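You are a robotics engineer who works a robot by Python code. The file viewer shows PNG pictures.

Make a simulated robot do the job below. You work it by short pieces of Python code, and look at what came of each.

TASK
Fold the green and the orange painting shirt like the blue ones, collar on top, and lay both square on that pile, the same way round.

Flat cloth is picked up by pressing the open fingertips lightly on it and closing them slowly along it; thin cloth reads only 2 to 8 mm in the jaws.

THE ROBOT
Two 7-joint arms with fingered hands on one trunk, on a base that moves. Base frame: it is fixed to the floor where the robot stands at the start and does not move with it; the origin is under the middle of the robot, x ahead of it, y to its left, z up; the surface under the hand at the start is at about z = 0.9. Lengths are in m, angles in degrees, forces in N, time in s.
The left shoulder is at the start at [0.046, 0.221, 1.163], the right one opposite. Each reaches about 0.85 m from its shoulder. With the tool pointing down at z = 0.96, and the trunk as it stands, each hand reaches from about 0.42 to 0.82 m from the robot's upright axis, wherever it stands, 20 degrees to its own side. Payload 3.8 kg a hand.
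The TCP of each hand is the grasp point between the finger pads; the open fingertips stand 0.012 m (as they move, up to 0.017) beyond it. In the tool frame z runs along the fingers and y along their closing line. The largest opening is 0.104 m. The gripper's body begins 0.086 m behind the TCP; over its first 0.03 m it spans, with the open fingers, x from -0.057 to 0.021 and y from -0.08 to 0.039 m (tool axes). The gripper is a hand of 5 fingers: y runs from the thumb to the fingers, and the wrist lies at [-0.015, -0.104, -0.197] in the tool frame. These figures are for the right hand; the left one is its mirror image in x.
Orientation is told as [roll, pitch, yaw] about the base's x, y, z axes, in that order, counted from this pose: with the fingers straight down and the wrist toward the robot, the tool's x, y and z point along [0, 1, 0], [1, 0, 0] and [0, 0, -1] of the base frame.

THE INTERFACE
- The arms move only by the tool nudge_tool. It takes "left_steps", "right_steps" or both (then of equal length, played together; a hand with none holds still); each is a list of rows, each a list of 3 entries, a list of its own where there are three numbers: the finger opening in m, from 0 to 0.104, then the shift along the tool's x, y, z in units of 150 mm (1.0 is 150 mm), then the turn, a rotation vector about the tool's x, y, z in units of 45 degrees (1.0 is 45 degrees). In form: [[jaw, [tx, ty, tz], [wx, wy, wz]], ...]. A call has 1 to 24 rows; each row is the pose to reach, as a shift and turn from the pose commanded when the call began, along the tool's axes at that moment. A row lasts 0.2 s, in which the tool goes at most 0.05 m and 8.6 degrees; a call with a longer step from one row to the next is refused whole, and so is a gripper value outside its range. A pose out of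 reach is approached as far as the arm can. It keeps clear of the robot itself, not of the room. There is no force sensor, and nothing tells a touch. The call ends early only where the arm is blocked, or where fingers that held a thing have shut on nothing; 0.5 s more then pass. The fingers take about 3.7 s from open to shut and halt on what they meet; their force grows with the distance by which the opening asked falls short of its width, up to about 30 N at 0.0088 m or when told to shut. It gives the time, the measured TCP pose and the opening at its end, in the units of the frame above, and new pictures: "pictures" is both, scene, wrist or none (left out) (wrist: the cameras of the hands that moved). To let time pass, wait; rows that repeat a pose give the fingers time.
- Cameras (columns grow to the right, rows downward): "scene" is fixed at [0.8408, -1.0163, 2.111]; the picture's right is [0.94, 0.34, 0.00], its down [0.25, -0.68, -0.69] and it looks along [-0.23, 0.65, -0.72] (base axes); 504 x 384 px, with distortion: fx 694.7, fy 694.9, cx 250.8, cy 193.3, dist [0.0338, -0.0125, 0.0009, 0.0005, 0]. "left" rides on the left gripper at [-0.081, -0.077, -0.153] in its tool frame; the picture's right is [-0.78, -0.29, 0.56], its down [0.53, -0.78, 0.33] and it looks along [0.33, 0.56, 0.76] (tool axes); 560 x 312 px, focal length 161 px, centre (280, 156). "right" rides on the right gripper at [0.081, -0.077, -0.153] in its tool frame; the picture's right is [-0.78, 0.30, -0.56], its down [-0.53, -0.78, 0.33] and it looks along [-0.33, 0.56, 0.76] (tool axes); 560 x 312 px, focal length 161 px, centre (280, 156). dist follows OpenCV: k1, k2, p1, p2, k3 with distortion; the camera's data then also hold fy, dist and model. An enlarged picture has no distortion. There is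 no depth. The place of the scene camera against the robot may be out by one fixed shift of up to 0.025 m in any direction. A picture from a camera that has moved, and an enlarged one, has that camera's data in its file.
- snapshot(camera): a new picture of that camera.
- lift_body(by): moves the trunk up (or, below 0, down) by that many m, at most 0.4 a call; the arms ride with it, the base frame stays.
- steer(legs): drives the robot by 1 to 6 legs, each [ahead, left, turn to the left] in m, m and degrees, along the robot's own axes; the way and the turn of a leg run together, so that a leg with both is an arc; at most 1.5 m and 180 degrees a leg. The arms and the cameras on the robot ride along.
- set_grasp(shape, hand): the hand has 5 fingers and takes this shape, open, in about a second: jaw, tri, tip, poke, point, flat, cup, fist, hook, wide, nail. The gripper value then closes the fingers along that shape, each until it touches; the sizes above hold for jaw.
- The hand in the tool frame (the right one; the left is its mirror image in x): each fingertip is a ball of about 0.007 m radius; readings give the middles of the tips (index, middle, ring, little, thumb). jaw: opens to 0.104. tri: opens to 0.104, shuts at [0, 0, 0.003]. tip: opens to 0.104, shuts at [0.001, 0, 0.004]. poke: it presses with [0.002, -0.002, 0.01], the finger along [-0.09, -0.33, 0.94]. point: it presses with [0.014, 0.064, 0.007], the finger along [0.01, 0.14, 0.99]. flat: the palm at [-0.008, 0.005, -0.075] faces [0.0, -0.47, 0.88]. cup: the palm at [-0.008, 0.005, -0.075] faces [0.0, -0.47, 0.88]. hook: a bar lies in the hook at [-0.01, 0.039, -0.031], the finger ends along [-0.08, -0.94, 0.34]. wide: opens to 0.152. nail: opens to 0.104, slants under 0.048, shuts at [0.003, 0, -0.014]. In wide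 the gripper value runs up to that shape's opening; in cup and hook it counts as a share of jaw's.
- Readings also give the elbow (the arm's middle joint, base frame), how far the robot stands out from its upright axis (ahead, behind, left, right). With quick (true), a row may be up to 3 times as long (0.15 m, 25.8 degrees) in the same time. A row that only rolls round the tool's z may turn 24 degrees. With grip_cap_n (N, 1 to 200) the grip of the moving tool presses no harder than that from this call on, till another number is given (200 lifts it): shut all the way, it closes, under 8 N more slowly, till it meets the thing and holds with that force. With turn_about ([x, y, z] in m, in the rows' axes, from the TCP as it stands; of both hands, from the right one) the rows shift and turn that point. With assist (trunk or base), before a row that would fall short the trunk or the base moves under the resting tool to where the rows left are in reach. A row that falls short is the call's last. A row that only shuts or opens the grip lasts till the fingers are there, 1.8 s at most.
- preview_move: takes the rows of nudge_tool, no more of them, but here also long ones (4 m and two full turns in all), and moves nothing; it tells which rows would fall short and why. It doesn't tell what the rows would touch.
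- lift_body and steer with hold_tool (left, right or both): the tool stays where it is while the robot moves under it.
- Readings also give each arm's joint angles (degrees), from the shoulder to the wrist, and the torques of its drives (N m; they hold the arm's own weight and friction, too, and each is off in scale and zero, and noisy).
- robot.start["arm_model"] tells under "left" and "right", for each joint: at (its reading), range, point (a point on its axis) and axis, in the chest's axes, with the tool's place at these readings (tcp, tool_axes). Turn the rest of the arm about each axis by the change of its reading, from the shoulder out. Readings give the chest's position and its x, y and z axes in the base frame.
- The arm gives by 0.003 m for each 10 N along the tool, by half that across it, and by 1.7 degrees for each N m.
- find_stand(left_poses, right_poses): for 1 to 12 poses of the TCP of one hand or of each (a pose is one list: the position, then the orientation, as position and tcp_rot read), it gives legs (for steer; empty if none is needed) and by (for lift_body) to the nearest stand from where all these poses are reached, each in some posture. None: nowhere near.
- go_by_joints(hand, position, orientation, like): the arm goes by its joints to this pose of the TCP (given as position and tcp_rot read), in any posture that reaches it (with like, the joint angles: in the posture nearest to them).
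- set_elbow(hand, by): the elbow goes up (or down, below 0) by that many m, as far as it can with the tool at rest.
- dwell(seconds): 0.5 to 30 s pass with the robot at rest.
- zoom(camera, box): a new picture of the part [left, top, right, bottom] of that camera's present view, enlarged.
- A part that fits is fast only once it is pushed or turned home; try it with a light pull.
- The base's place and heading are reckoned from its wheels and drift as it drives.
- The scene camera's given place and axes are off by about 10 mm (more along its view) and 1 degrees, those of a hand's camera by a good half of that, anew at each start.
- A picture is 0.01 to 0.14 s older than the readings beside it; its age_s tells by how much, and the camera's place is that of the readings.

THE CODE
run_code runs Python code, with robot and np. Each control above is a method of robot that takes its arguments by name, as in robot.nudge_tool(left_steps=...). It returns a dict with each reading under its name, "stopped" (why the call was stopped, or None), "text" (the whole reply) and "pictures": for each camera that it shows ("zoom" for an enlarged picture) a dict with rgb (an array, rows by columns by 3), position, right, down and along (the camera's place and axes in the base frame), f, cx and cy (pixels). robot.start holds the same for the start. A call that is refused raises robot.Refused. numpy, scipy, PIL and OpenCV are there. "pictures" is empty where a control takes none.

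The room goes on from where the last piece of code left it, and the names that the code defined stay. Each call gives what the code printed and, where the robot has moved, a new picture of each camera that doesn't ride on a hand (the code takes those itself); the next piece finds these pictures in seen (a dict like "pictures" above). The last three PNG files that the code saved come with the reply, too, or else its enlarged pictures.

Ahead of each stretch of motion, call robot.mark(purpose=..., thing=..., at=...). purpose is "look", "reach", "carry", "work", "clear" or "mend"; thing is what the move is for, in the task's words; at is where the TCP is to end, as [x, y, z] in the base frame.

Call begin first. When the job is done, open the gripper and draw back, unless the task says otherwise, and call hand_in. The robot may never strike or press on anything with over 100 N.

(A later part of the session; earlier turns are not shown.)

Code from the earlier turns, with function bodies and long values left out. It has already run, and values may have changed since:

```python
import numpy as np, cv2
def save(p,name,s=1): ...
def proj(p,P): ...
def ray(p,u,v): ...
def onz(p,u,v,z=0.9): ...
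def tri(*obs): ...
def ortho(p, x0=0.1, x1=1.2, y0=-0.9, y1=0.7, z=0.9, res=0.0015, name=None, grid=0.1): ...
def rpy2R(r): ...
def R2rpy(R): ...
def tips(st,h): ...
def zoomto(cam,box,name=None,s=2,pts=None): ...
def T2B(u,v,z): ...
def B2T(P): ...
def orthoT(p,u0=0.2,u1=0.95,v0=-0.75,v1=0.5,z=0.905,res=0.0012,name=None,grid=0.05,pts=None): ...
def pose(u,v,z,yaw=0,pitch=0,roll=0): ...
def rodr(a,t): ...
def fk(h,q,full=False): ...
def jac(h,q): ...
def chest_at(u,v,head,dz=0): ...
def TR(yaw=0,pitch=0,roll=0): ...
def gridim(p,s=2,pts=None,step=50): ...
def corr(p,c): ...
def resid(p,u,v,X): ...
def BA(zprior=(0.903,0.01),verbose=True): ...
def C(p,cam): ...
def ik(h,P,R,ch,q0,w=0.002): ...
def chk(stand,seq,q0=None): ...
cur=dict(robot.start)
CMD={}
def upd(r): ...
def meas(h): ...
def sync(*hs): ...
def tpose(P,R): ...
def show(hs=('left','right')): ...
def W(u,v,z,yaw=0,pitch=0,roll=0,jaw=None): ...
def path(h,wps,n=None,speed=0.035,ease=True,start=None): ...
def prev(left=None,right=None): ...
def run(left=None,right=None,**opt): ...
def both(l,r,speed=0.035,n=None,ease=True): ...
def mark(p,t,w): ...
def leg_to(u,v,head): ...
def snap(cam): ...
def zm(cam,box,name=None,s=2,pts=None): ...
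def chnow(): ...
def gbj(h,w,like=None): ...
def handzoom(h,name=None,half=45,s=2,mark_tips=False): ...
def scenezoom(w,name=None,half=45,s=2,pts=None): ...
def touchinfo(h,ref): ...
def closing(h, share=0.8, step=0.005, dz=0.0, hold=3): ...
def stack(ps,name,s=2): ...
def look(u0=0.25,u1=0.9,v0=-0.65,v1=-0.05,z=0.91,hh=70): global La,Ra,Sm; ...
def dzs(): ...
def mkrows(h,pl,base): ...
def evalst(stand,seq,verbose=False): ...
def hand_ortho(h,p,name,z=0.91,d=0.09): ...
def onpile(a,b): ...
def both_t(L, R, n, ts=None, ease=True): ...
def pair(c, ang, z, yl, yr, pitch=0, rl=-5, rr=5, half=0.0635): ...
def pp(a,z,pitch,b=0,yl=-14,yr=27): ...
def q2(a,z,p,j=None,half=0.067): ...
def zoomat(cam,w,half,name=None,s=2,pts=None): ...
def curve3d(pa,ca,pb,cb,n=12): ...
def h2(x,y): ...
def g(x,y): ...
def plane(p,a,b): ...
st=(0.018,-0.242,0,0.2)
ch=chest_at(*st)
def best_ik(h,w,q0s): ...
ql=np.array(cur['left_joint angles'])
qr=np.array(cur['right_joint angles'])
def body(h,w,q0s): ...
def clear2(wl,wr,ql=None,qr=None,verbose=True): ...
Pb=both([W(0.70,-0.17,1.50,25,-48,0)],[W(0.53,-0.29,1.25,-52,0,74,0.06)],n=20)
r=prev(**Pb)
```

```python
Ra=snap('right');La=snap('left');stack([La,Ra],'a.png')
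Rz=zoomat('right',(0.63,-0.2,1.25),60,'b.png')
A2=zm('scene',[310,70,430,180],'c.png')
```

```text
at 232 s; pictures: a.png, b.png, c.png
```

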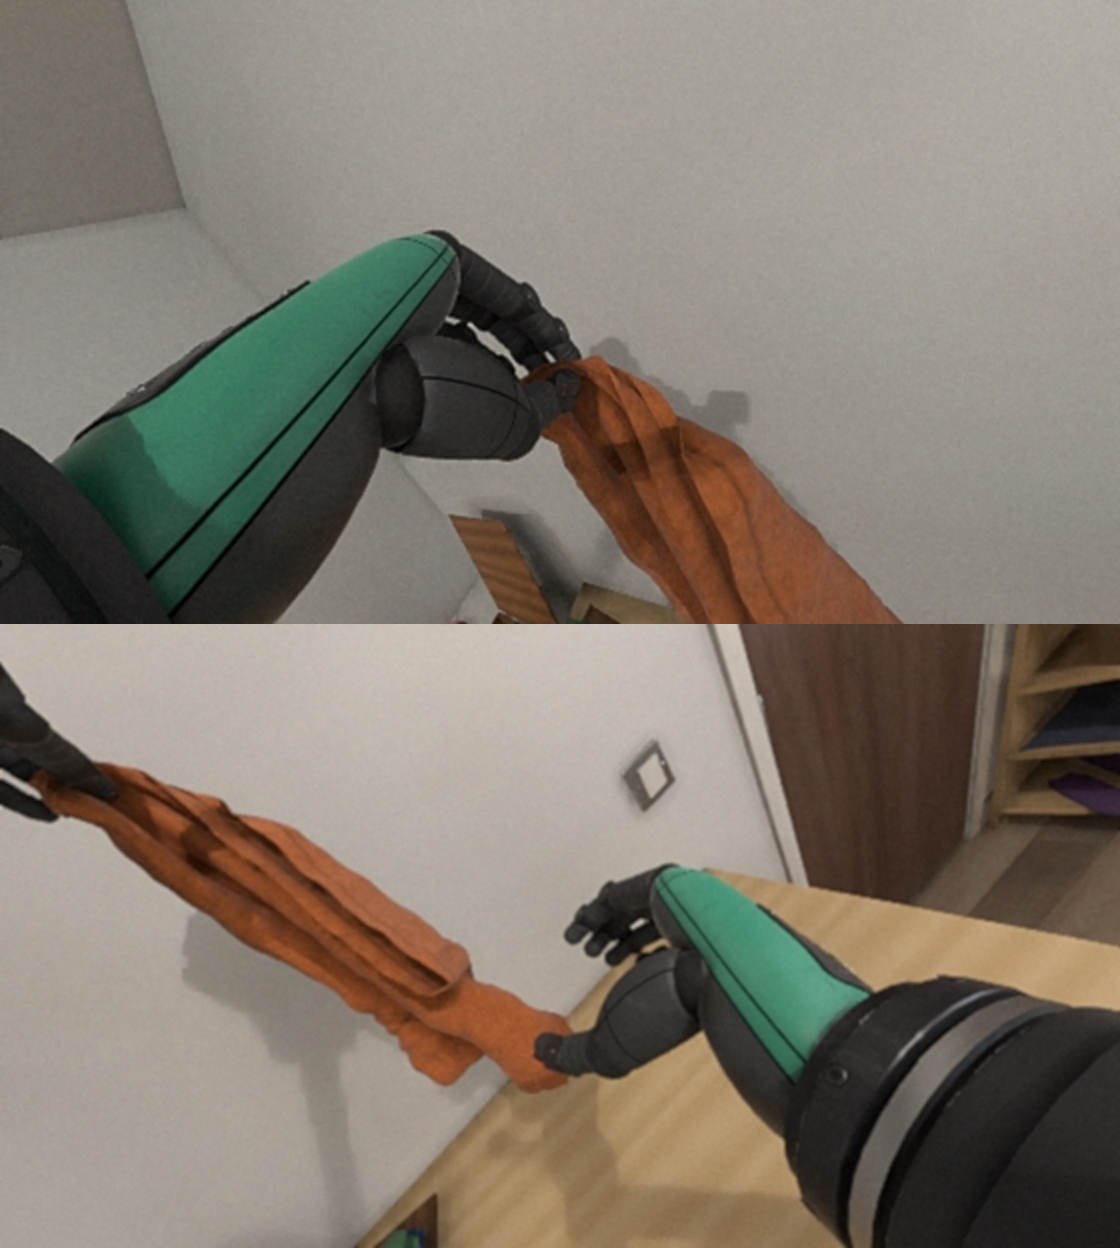

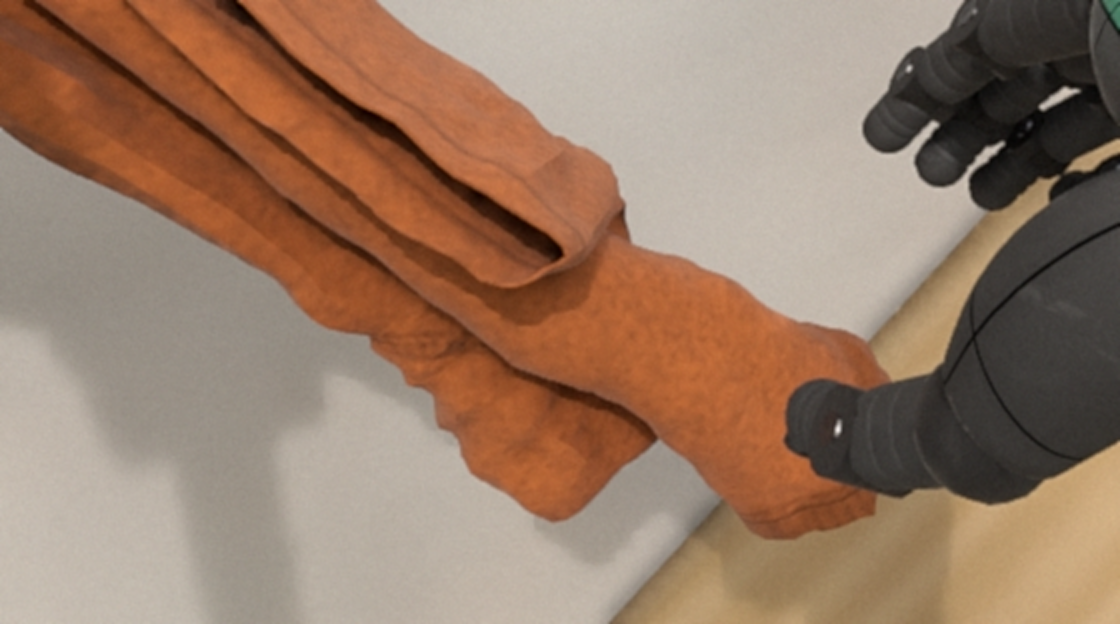

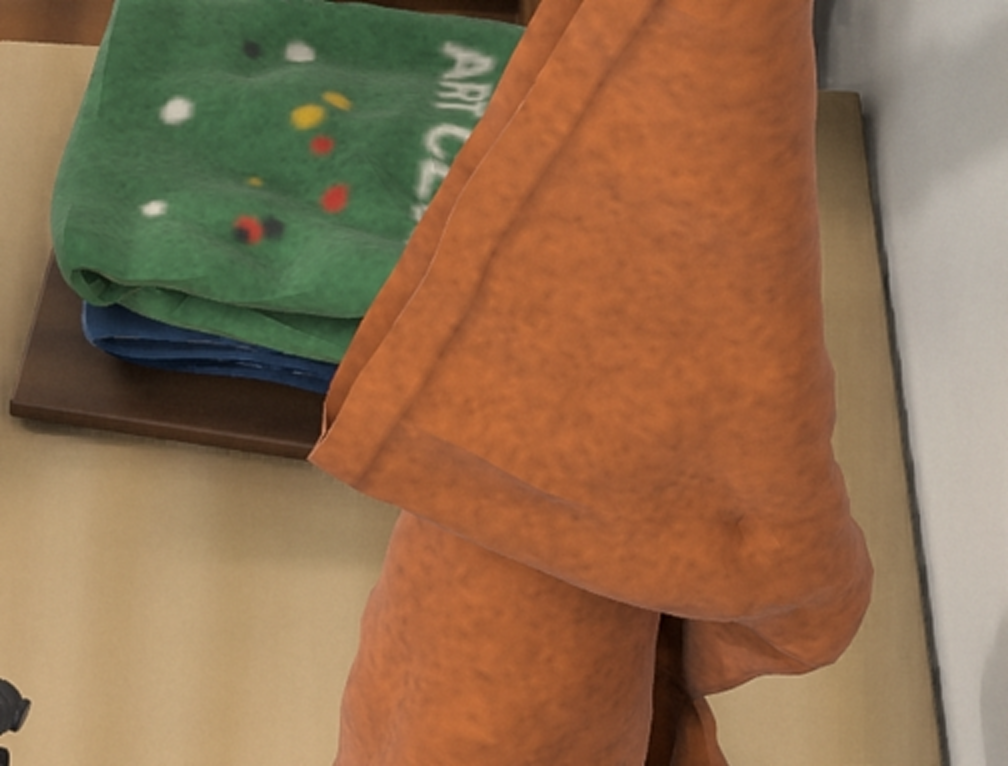

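```python
X,e=tri((A2,*h2(308,459)),(Rz,*h2(565,259)));print('corner',B2T(X).round(3),e)
def pl_int(ptsR,ptsS):
    # intersect scene rays with the polyline's ray fan in the hand camera
    out=[]
    o=np.array(Rz['position']);pr=np.array([h2(*a) for a in ptsR])
    for px in ptsS:
        o1,d1=ray(A2,*h2(*px));ts=np.linspace(1.0,1.7,1400);Q=o1+ts[:,None]*d1;q=proj(Rz,Q)
        D=np.full(len(ts),1e9)
        for a,b in zip(pr[:-1],pr[1:]):
            t=np.clip((q-a)@(b-a)/((b-a)@(b-a)),0,1);D=np.fmin(D,np.linalg.norm(q-a-t[:,None]*(b-a),axis=1))
        i=np.argmin(D);out.append(B2T(Q[i]));print('  ',px,B2T(Q[i]).round(3),D[i].round(1))
    return np.array(out)
print('front hem');F=pl_int([(563,255),(545,232),(500,205),(445,172),(395,122),(345,95),(300,60),(240,5)],[(326,432),(355,385),(395,325),(430,265),(455,205),(500,135)])
print('back hem');Bk=pl_int([(560,262),(515,287),(480,282),(440,252),(380,205),(330,178),(270,130),(200,70),(130,0)],[(322,415),(330,385),(365,315),(415,228),(460,150)])
print('seam');Sd=pl_int([(567,262),(585,250),(605,230),(623,205)],[(360,488),(405,510),(480,540),(580,585),(660,612)])
print(B2T(tips(cur,'right')).round(3))
```

```text
corner [ 0.635 -0.215  1.26 ] [0.0005, 0.0005]
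front hem
   (326, 432) [ 0.639 -0.217  1.272] 0.3
   (355, 385) [ 0.645 -0.214  1.286] 0.1
   (395, 325) [ 0.653 -0.211  1.304] 0.1
   (430, 265) [ 0.66  -0.213  1.326] 0.0
   (455, 205) [ 0.664 -0.21   1.344] 0.2
   (500, 135) [ 0.672 -0.211  1.367] 0.2
back hem
   (322, 415) [ 0.638 -0.201  1.264] 0.2
   (330, 385) [ 0.64  -0.195  1.269] 0.1
   (365, 315) [ 0.647 -0.19   1.29 ] 0.2
   (415, 228) [ 0.657 -0.189  1.319] 0.1
   (460, 150) [ 0.665 -0.187  1.344] 0.1
seam
   (360, 488) [ 0.65  -0.215  1.251] 0.2
   (405, 510) [ 0.662 -0.216  1.246] 0.1
   (480, 540) [ 0.683 -0.215  1.236] 0.0
   (580, 585) [ 0.712 -0.217  1.224] 0.1
   (660, 612) [ 0.734 -0.215  1.214] 0.0
[[ 0.556 -0.314  1.256]
 [ 0.553 -0.318  1.239]
 [ 0.547 -0.323  1.225]
 [ 0.536 -0.335  1.213]
 [ 0.509 -0.258  1.249]]
at 232 s; pictures: none, as the robot has not moved
```

```python
wl=tuple(tpose(*CMD['left']).round(3))
for w in [(0.60,-0.21,1.275,-70,0,76),(0.661,-0.203,1.272,-73,0,76)]: clear2(wl,w)
mark('reach','orange shirt',(0.661,-0.203,1.272))
P=path('right',[W(0.565,-0.228,1.272,-66,0,76),W(0.61,-0.205,1.277,-72,0,76),W(0.661,-0.203,1.272,-73,0,76,0.058)],n=10)
r=prev(right=P)
if r['text'].startswith('every row'):
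    run(right=P);show()
    Rz=handzoom('right','b.png',50)
    A2=zm('scene',[310,80,410,170],'c.png')
```

```text
(np.float64(0.7), np.float64(-0.17), np.float64(1.5), np.float64(25.0), np.float64(-48.0), np.float64(0.0)) (0.6, -0.21, 1.275, -70, 0, 76) clear 0.027 L e0.000 m21 j6 [ 0.36 -0.01  1.38] R e0.000 m17 j2 [ 0.24 -0.41  1.13] [40, -5, -48, 104, -49, -88, 133]
(np.float64(0.7), np.float64(-0.17), np.float64(1.5), np.float64(25.0), np.float64(-48.0), np.float64(0.0)) (0.661, -0.203, 1.272, -73, 0, 76) clear 0.053 L e0.000 m21 j6 [ 0.36 -0.01  1.38] R e0.000 m16 j2 [ 0.28 -0.41  1.17] [50, -7, -48, 87, -44, -86, 141]
every row is in reach
right fingertips at the last pose, as now bent (base frame): [[0.713, -0.063, 1.279], [0.71, -0.066, 1.262], [0.704, -0.069, 1.247], [0.692, -0.08, 1.235], [0.673, -0.001, 1.273]]
l [ 0.7006 -0.1694  1.5012] [ 24.8 -47.8  -0. ] dev mm [0.6 0.6 1.2] jaw 0.0038 q [86, 0, -46, 66, -16, -86, 52] tq [16.5, 0.68, 6.88, 2.51, -1.23, 0.71, 0.07]
r [ 0.661  -0.202   1.2735] [-72.9  -0.1  76.3] dev mm [0.  1.  1.5] jaw 0.0581 q [54, -2, -56, 80, -32, -87, 150] tq [15.72, -3.58, 5.86, 5.63, -1.05, 0.32, -0.1]
t 234.4 base [ 0.018 -0.242] 0.0 chest z 1.3699 stopped None
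at 235 s; pictures: scene, b.png, c.png
```

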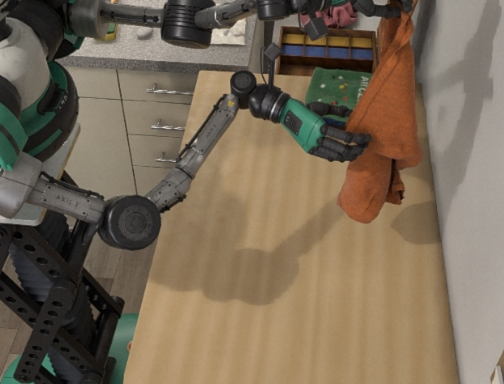

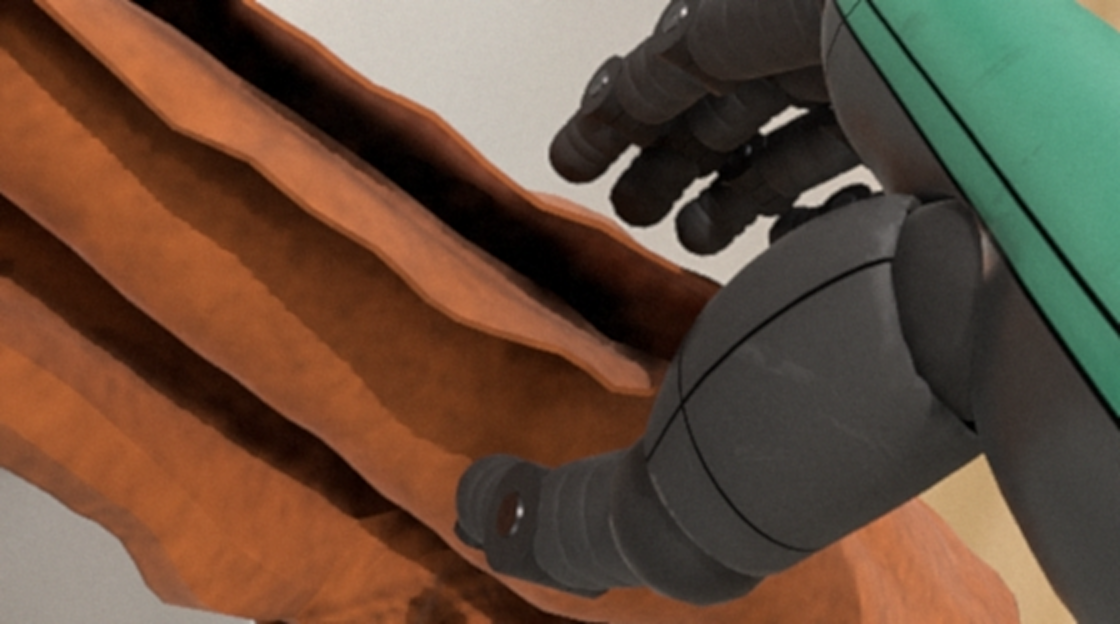

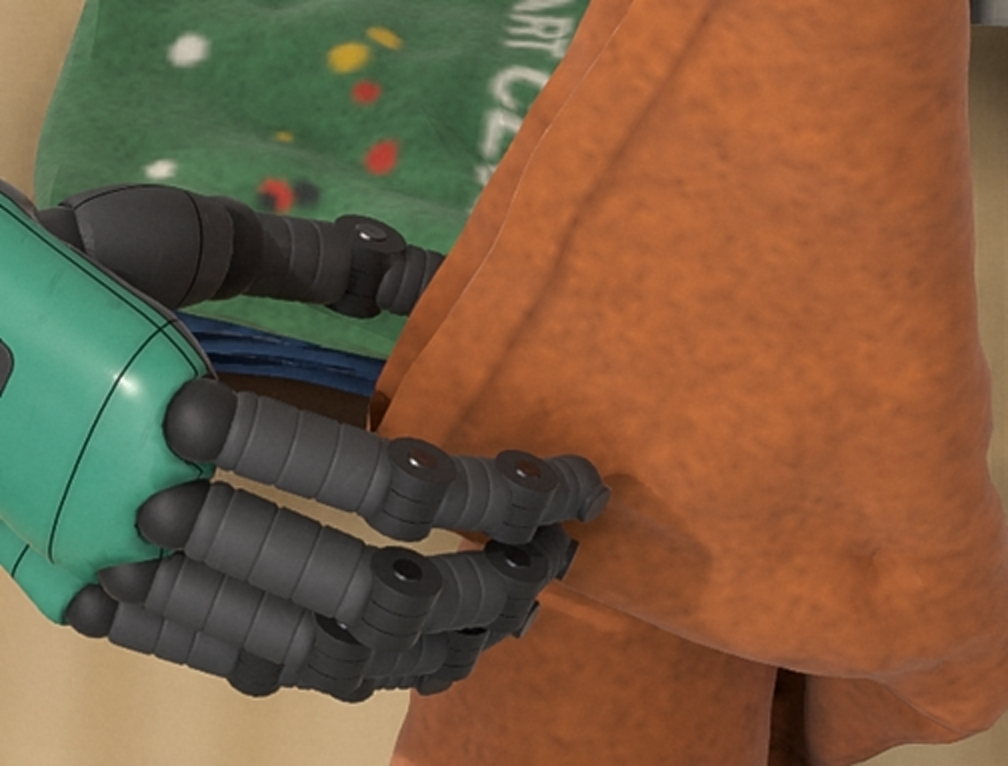

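```python
w=W(0.663,-0.206,1.273,-73,0,76,0.0)
P=[W(0.663,-0.205,1.273,-73,0,76,0.03),W(0.663,-0.206,1.273,-73,0,76,0.015),w,w]
run(right=P,grip_cap_n=14);show()
Rz=handzoom('right','b.png',50)
A2=zm('scene',[310,80,410,170],'c.png')
```

```text
l [ 0.7002 -0.1695  1.5014] [ 24.8 -47.8  -0. ] dev mm [0.2 0.5 1.4] jaw 0.0038 q [86, 0, -46, 66, -16, -86, 52] tq [16.57, 1.11, 6.8, 2.58, -1.21, 0.71, 0.07]
r [ 0.6627 -0.205   1.2748] [-72.8  -0.1  76.3] dev mm [-0.3  1.   1.8] jaw 0.0 q [54, -1, -56, 80, -32, -86, 150] tq [15.96, -3.58, 5.44, 5.18, -1.12, 0.3, -0.09]
t 237.1 base [ 0.018 -0.242] 0.0 chest z 1.3699 stopped None
at 238 s; pictures: scene, b.png, c.png
```

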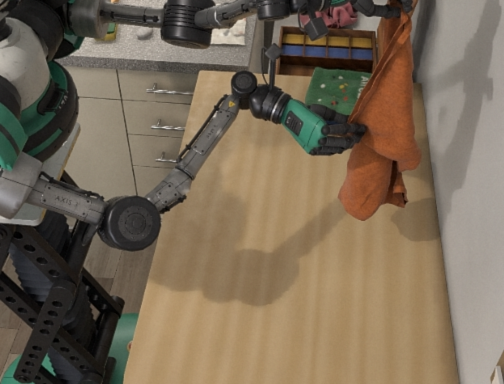

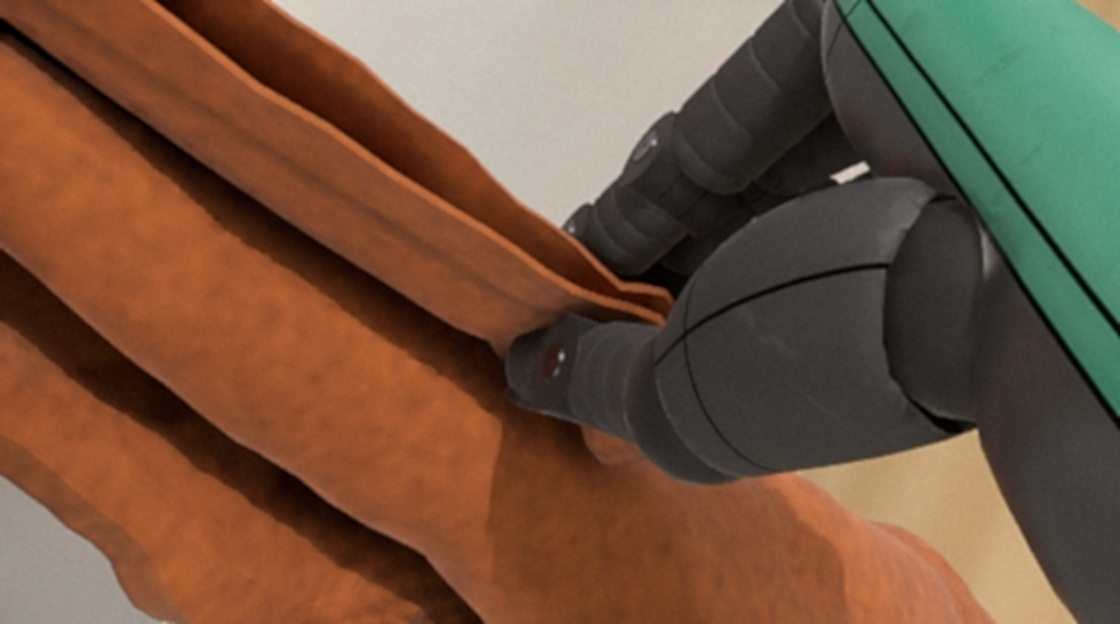

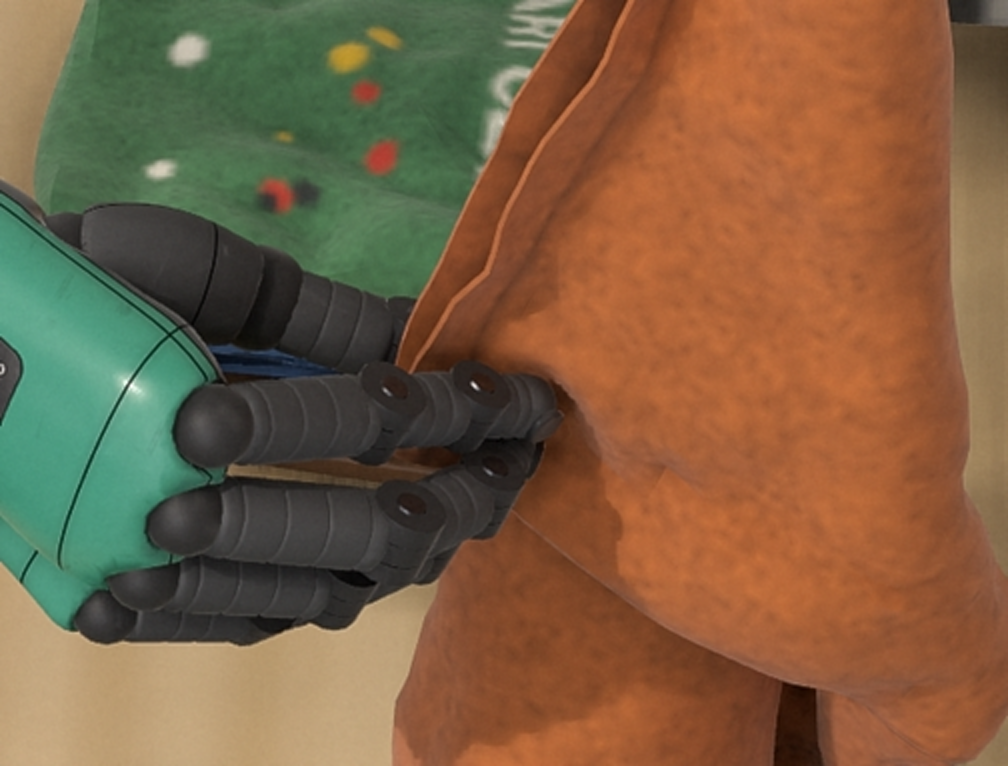

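```python
Lw=[W(0.665,-0.145,1.485,8,-48,0),W(0.61,-0.12,1.46,-5,-48,0),W(0.56,-0.105,1.44,-10,-48,0)]
Rw=[W(0.63,-0.265,1.29,-52,-8,62),W(0.59,-0.335,1.355,-20,-28,32),W(0.56,-0.375,1.44,10,-48,0)]
Pb=both_t(Lw,Rw,20)
for i in range(1,20,3):
    l,r_=Pb['left'][i],Pb['right'][i]
    print(i,'dist %.3f'%np.linalg.norm(np.array(l[:3])-r_[:3]),'clear %.3f'%clear2(l,r_,verbose=False))
r=prev(**Pb)
```

```text
1 dist 0.231 clear 0.055
4 dist 0.232 clear 0.055
7 dist 0.233 clear 0.039
10 dist 0.238 clear 0.053
13 dist 0.248 clear 0.076
16 dist 0.260 clear 0.098
19 dist 0.270 clear 0.112
every row is in reach
left fingertips at the last pose, as now bent (base frame): [[0.579, 0.031, 1.447], [0.576, 0.047, 1.446], [0.569, 0.064, 1.445], [0.561, 0.079, 1.454], [0.568, 0.035, 1.439]]
right fingertips at the last pose, as now bent (base frame): [[0.638, -0.222, 1.441], [0.642, -0.235, 1.44], [0.644, -0.251, 1.441], [0.644, -0.269, 1.45], [0.631, -0.23, 1.431]]
at 238 s; pictures: scene
```

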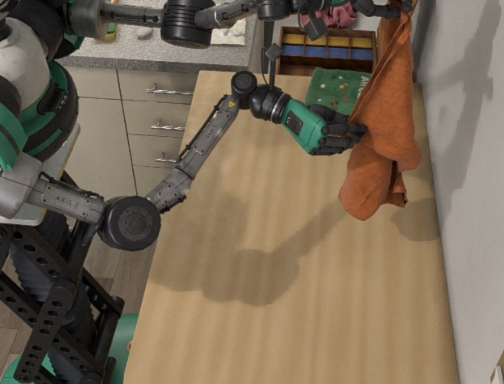

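```python
mark('work','orange shirt',(0.56,-0.24,1.44))
run(**Pb);show()
A1=zoomat('scene',(0.56,-0.24,1.2),120,'a.png')
La=snap('left');Ra=snap('right');stack([La,Ra],'b.png')
```

```text
l [ 0.5596 -0.1049  1.4421] [ -9.9 -47.9  -0. ] dev mm [-0.4  0.1  2.1] jaw 0.0038 q [56, 36, -27, 124, 22, -75, 37] tq [11.91, 3.83, 8.59, -0.17, -1.25, 0.54, -0.04]
r [ 0.5586 -0.3745  1.441 ] [  9.8 -48.1   0.2] dev mm [-1.4  0.5  1. ] jaw 0.0 q [70, 52, -44, 125, 28, -67, 53] tq [12.13, 2.76, 8.34, 0.01, -1.26, 0.38, -0.03]
t 241.9 base [ 0.018 -0.242] 0.0 chest z 1.3693 stopped None
at 244 s; pictures: scene, a.png, b.png
```

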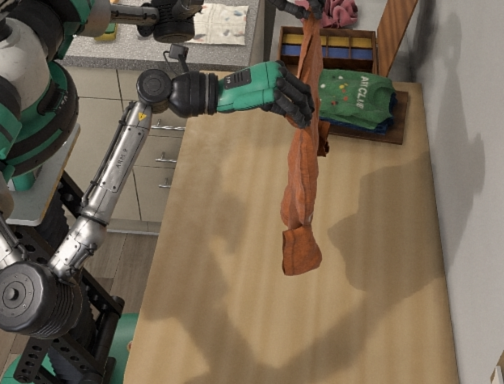

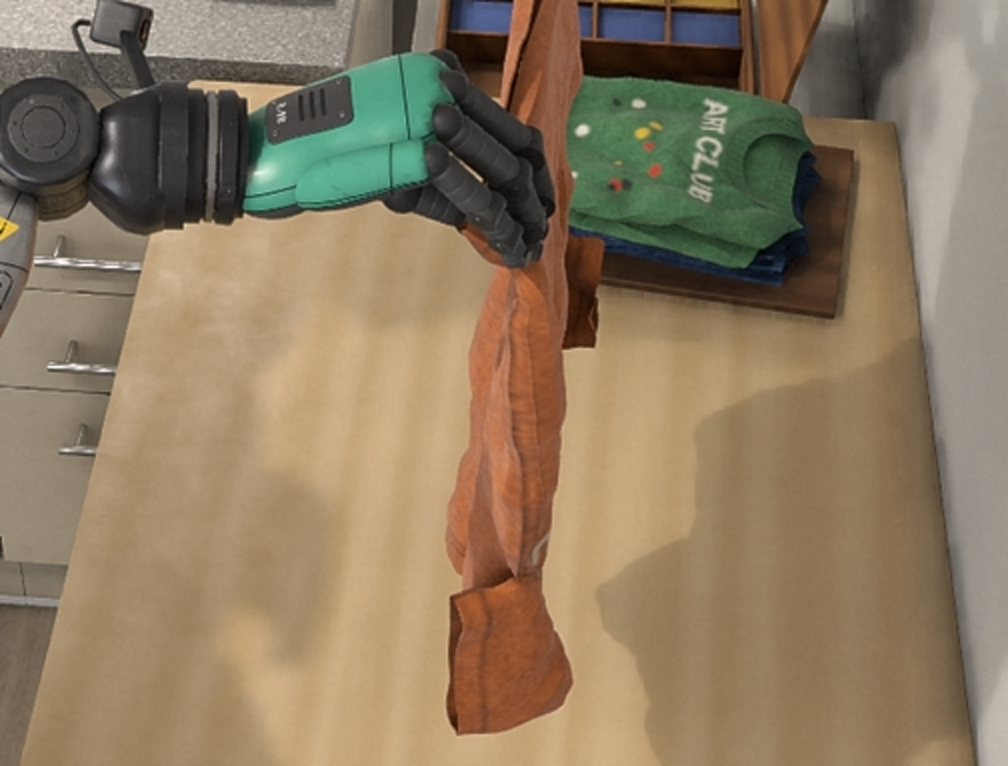

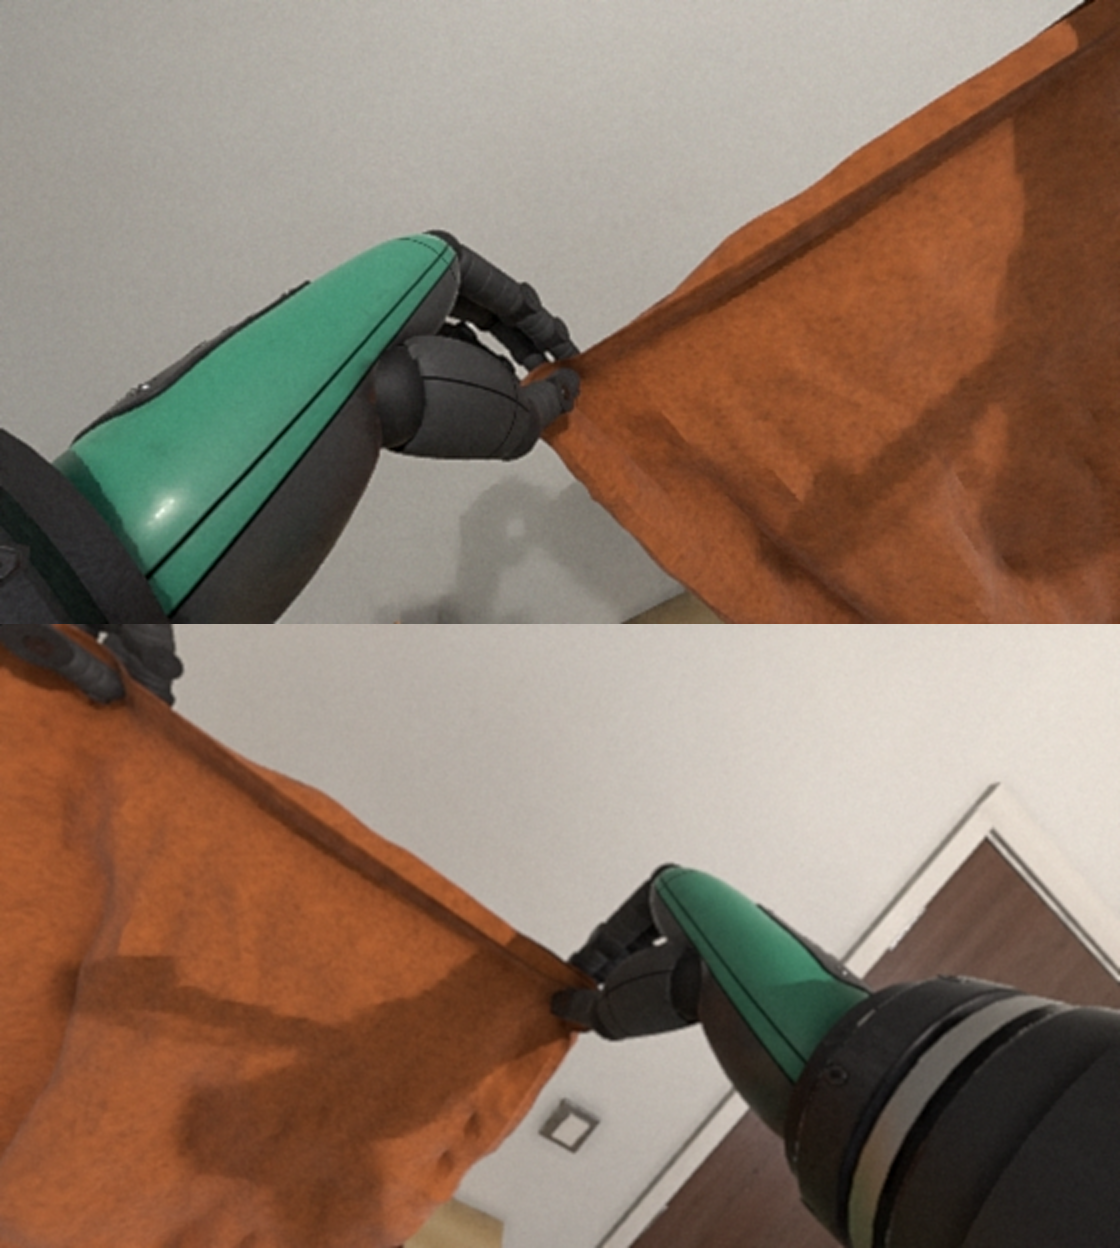

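```python
A1=zm('scene',[270,110,370,190],'a.png')
A2=zm('scene',[250,190,360,290],'b.png')
Ra=snap('right');Rz=zm('right',[0,120,330,312],'c.png')
```

```text
at 244 s; pictures: a.png, b.png, c.png
```

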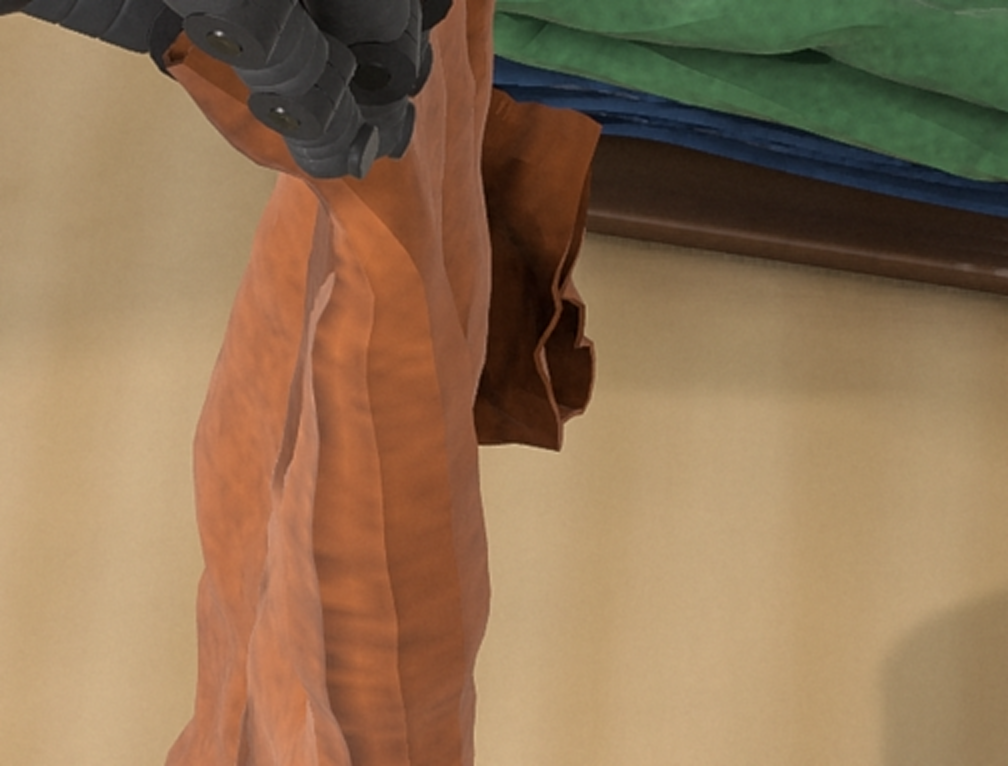

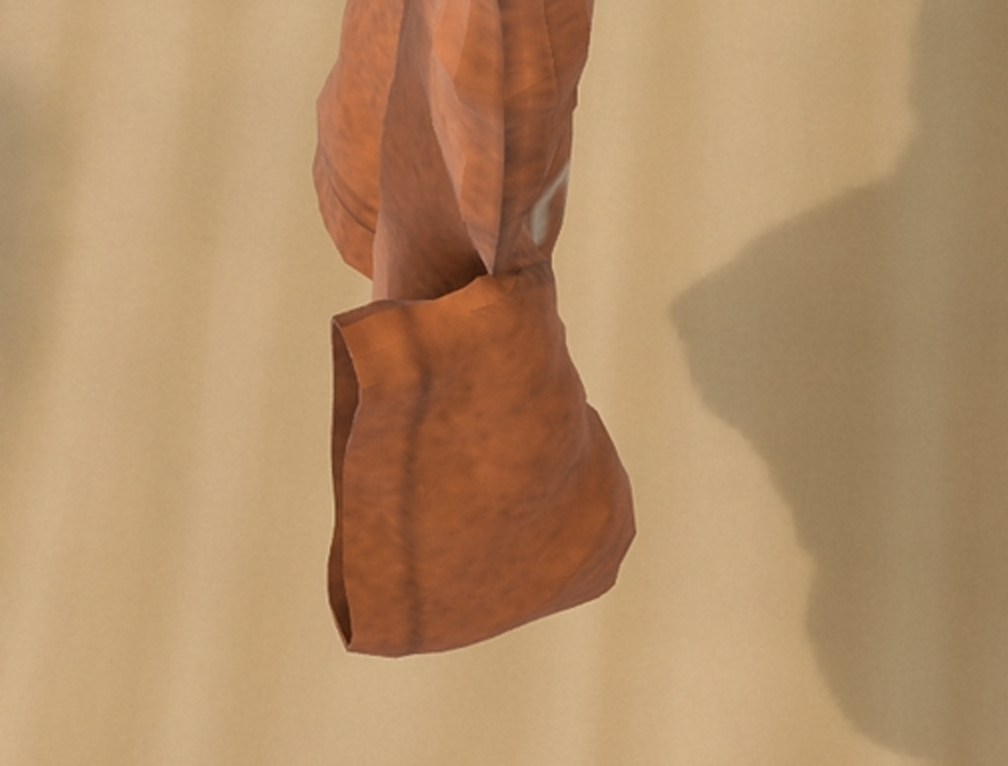

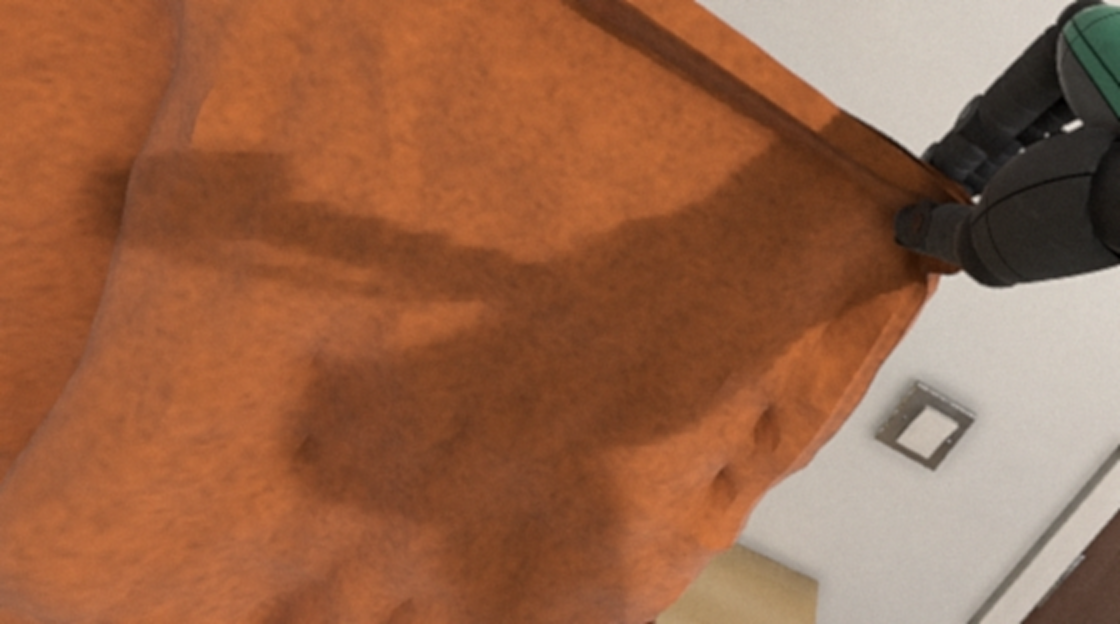

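```python
def sym(u,v,z,yaw,pitch,half=0.134): return W(u,v+half,z,-yaw,pitch,0),W(u,v-half,z,yaw,pitch,0)
def chk(st,seq):
    L=[tuple(np.round(sym(*s)[0][:5],3).tolist()) for s in seq];R=[tuple(np.round(sym(*s)[1][:5],3).tolist()) for s in seq]
    print(st,evalst(st,{'left':L,'right':R},True))
chk((-0.20,-0.14,0,0.11),[(0.27,-0.10,1.35,12,-45),(0.30,-0.10,1.35,12,-45),(0.37,-0.16,1.25,10,-42),(0.44,-0.19,1.19,10,-40),(0.56,-0.185,1.11,8,-38)])
chk((0.03,-0.17,0,0.11),[(0.56,-0.185,1.11,8,-38),(0.735,-0.17,1.02,5,-15)])
chk((0.03,-0.17,0,0.03),[(0.735,-0.17,0.94,5,-15),(0.755,-0.17,0.925,0,0),(0.775,-0.17,0.925,0,0)])
```

```text
l (0.27, 0.034, 1.35, -12.0, -45.0) err 0.000 0.0 mar 2 j4 [89, 78, -48, 142, 49, -63, 60] elb [-0.07, 0.36, 1.28]
  l (0.3, 0.034, 1.35, -12.0, -45.0) err 0.000 0.0 mar 7 j4 [91, 74, -52, 136, 46, -61, 59] elb [-0.05, 0.36, 1.28]
  l (0.37, -0.026, 1.25, -10.0, -42.0) err 0.000 0.0 mar 16 j4 [81, 56, -62, 127, 22, -65, 66] elb [0.03, 0.31, 1.23]
  l (0.44, -0.056, 1.19, -10.0, -40.0) err 0.000 0.0 mar 33 j4 [71, 42, -60, 111, 13, -59, 60] elb [0.06, 0.26, 1.18]
  l (0.56, -0.051, 1.11, -8.0, -38.0) err 0.000 0.0 mar 48 j2 [69, 25, -59, 75, 8, -41, 54] elb [0.1, 0.18, 1.16]
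  r (0.27, -0.234, 1.35, 12.0, -45.0) err 0.000 0.0 mar 4 j4 [105, 60, -65, 140, 41, -76, 71] elb [0.01, -0.6, 1.31]
  r (0.3, -0.234, 1.35, 12.0, -45.0) err 0.000 0.0 mar 9 j4 [104, 58, -66, 135, 38, -73, 69] elb [0.02, -0.59, 1.31]
  r (0.37, -0.294, 1.25, 10.0, -42.0) err 0.000 0.0 mar 15 j4 [79, 64, -60, 128, 26, -58, 64] elb [-0.01, -0.61, 1.24]
  r (0.44, -0.324, 1.19, 10.0, -40.0) err 0.000 0.0 mar 31 j4 [66, 58, -54, 113, 22, -47, 56] elb [0.01, -0.59, 1.2]
  r (0.56, -0.319, 1.11, 8.0, -38.0) err 0.000 0.0 mar 58 j2 [66, 36, -54, 78, 18, -34, 45] elb [0.07, -0.51, 1.16]
(-0.2, -0.14, 0, 0.11) [('left', np.float64(0.0), 2), ('right', np.float64(0.0), 4)]
  l (0.56, -0.051, 1.11, -8.0, -38.0) err 0.000 0.0 mar 10 j4 [47, 56, -53, 134, 0, -64, 68] elb [0.21, 0.28, 1.14]
  l (0.735, -0.036, 1.02, -5.0, -15.0) err 0.000 0.0 mar 53 j2 [68, 30, -60, 78, 30, -55, 42] elb [0.31, 0.18, 1.16]
  r (0.56, -0.319, 1.11, 8.0, -38.0) err 0.000 0.0 mar 9 j4 [46, 63, -51, 135, 2, -59, 70] elb [0.19, -0.64, 1.16]
  r (0.735, -0.304, 1.02, 5.0, -15.0) err 0.000 0.0 mar 53 j2 [68, 31, -60, 78, 30, -55, 43] elb [0.31, -0.52, 1.16]
(0.03, -0.17, 0, 0.11) [('left', np.float64(0.0), 10), ('right', np.float64(0.0), 9)]
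  l (0.735, -0.036, 0.94, -5.0, -15.0) err 0.000 0.0 mar 54 j2 [70, 31, -64, 78, 32, -54, 44] elb [0.32, 0.18, 1.08]
  l (0.755, -0.036, 0.925, 0.0, 0.0) err 0.000 0.0 mar 41 j2 [80, 19, -68, 52, 47, -61, 35] elb [0.35, 0.12, 1.12]
  l (0.775, -0.036, 0.925, 0.0, 0.0) err 0.000 0.0 mar 35 j2 [83, 13, -68, 40, 50, -57, 29] elb [0.36, 0.09, 1.13]
  r (0.735, -0.304, 0.94, 5.0, -15.0) err 0.000 0.0 mar 54 j2 [70, 32, -64, 78, 32, -54, 44] elb [0.32, -0.52, 1.08]
  r (0.755, -0.304, 0.925, 0.0, 0.0) err 0.000 0.0 mar 41 j2 [80, 19, -68, 52, 47, -61, 35] elb [0.35, -0.46, 1.12]
  r (0.775, -0.304, 0.925, 0.0, 0.0) err 0.000 0.0 mar 35 j2 [83, 13, -68, 40, 50, -57, 29] elb [0.36, -0.43, 1.13]
(0.03, -0.17, 0, 0.03) [('left', np.float64(0.0), 36), ('right', np.float64(0.0), 36)]
at 244 s; pictures: none, as the robot has not moved
```

```python
mark('work','orange shirt',(0.30,-0.125,1.36))
r=upd(robot.steer(legs=[leg_to(-0.245,-0.125,0)]));sync();show()
if not r['stopped']:
    r=upd(robot.lift_body(by=-0.08));sync();show()
A1=zoomat('scene',(0.32,-0.125,1.05),100,'a.png')
```

```text
l [0.2959 0.0142 1.4438] [ -9.8 -48.1  -0.1] dev mm [0. 0. 0.] jaw 0.0038 q [56, 36, -27, 124, 22, -75, 37] tq [11.36, 3.99, 8.38, -0.16, -1.24, 0.65, -0.03]
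r [ 0.2944 -0.2553  1.4435] [ 10.1 -48.3  -0.3] dev mm [0. 0. 0.] jaw 0.0 q [70, 52, -44, 125, 28, -67, 53] tq [12.85, 2.39, 8.55, -0.56, -1.24, 0.22, -0.07]
t 246.3 base [-0.238 -0.124] -0.2 chest z 1.3691 stopped None
l [0.3018 0.0108 1.3634] [ -9.9 -47.9  -0. ] dev mm [0. 0. 0.] jaw 0.0038 q [53, 27, -20, 125, 18, -80, 28] tq [11.47, 3.86, 7.1, 1.14, -1.19, 0.88, 0.03]
r [ 0.2994 -0.2582  1.3624] [  9.8 -48.1   0. ] dev mm [0. 0. 0.] jaw 0.0 q [57, 37, -26, 126, 23, -76, 37] tq [13.14, 3.24, 6.74, 1.34, -1.13, 0.7, -0.06]
t 248.5 base [-0.239 -0.124] -0.2 chest z 1.2881 stopped None
at 250 s; pictures: scene, a.png
```

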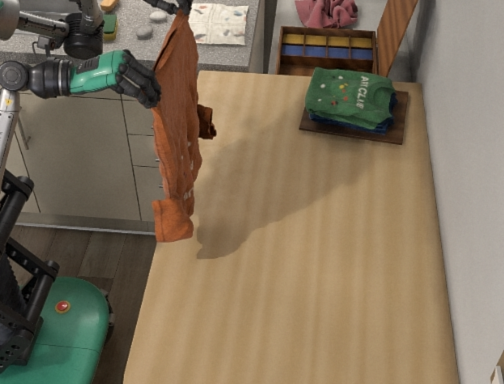

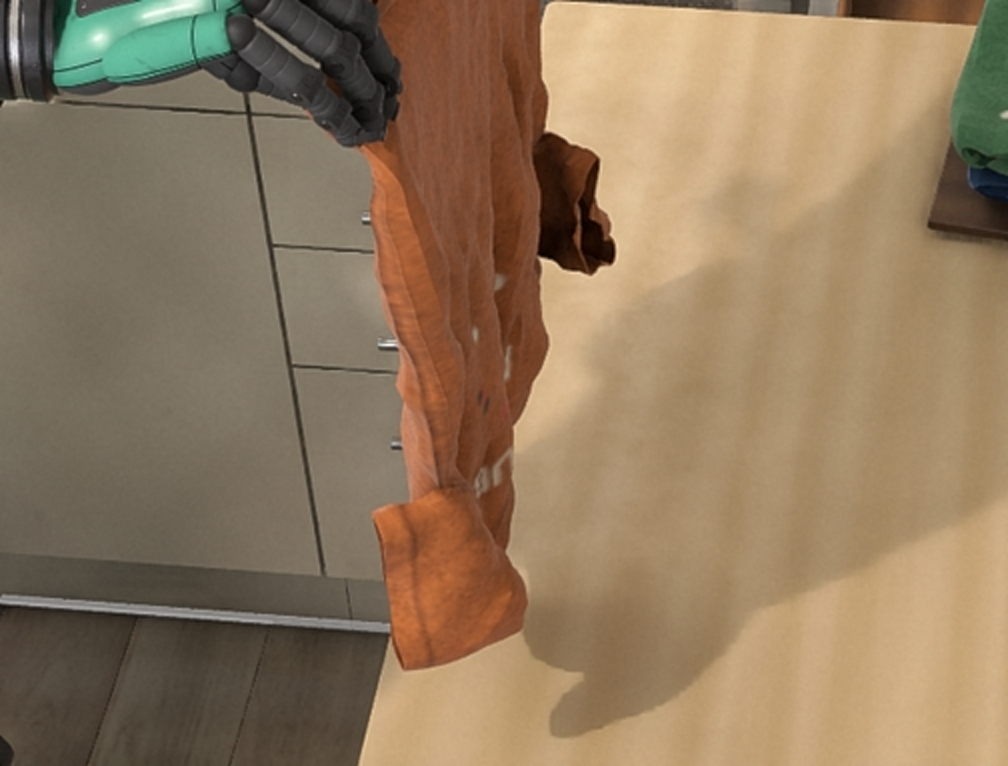

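```python
seq=[(0.32,-0.125,1.32,10,-46),(0.36,-0.14,1.272,10,-44),(0.412,-0.185,1.222,10,-42),(0.472,-0.215,1.172,9,-40),(0.545,-0.21,1.112,8,-38)]
mark('work','orange shirt',(0.545,-0.21,1.112))
Pb=both_t([sym(*s)[0] for s in seq],[sym(*s)[1] for s in seq],15)
r=prev(**Pb)
if r['text'].startswith('every row'):
    run(**Pb);show()
    A1=zoomat('scene',(0.42,-0.2,0.98),100,'a.png')
    La=snap('left');Ra=snap('right');stack([La,Ra],'b.png')
```

```text
every row is in reach
left fingertips at the last pose, as now bent (base frame): [[0.557, 0.056, 1.114], [0.553, 0.071, 1.113], [0.546, 0.089, 1.113], [0.539, 0.103, 1.124], [0.544, 0.059, 1.108]]
right fingertips at the last pose, as now bent (base frame): [[0.617, -0.196, 1.11], [0.621, -0.208, 1.109], [0.622, -0.225, 1.111], [0.623, -0.242, 1.121], [0.609, -0.204, 1.102]]
l [ 0.5444 -0.0751  1.1103] [ -8.1 -37.9  -0.1] dev mm [-0.6  0.9 -1.7] jaw 0.0038 q [63, 5, -42, 50, 1, -32, 39] tq [17.81, 0.99, 6.31, 4.61, -0.71, 0.68, -0.06]
r [ 0.5446 -0.3441  1.111 ] [  7.9 -37.9   0.1] dev mm [-0.4 -0.1 -1. ] jaw 0.0 q [60, 24, -37, 56, 32, -26, 13] tq [19.16, 3.63, 6.23, 5.44, -0.39, 0.91, -0.05]
t 254.3 base [-0.239 -0.124] -0.2 chest z 1.2891 stopped None
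at 254 s; pictures: scene, a.png, b.png
```

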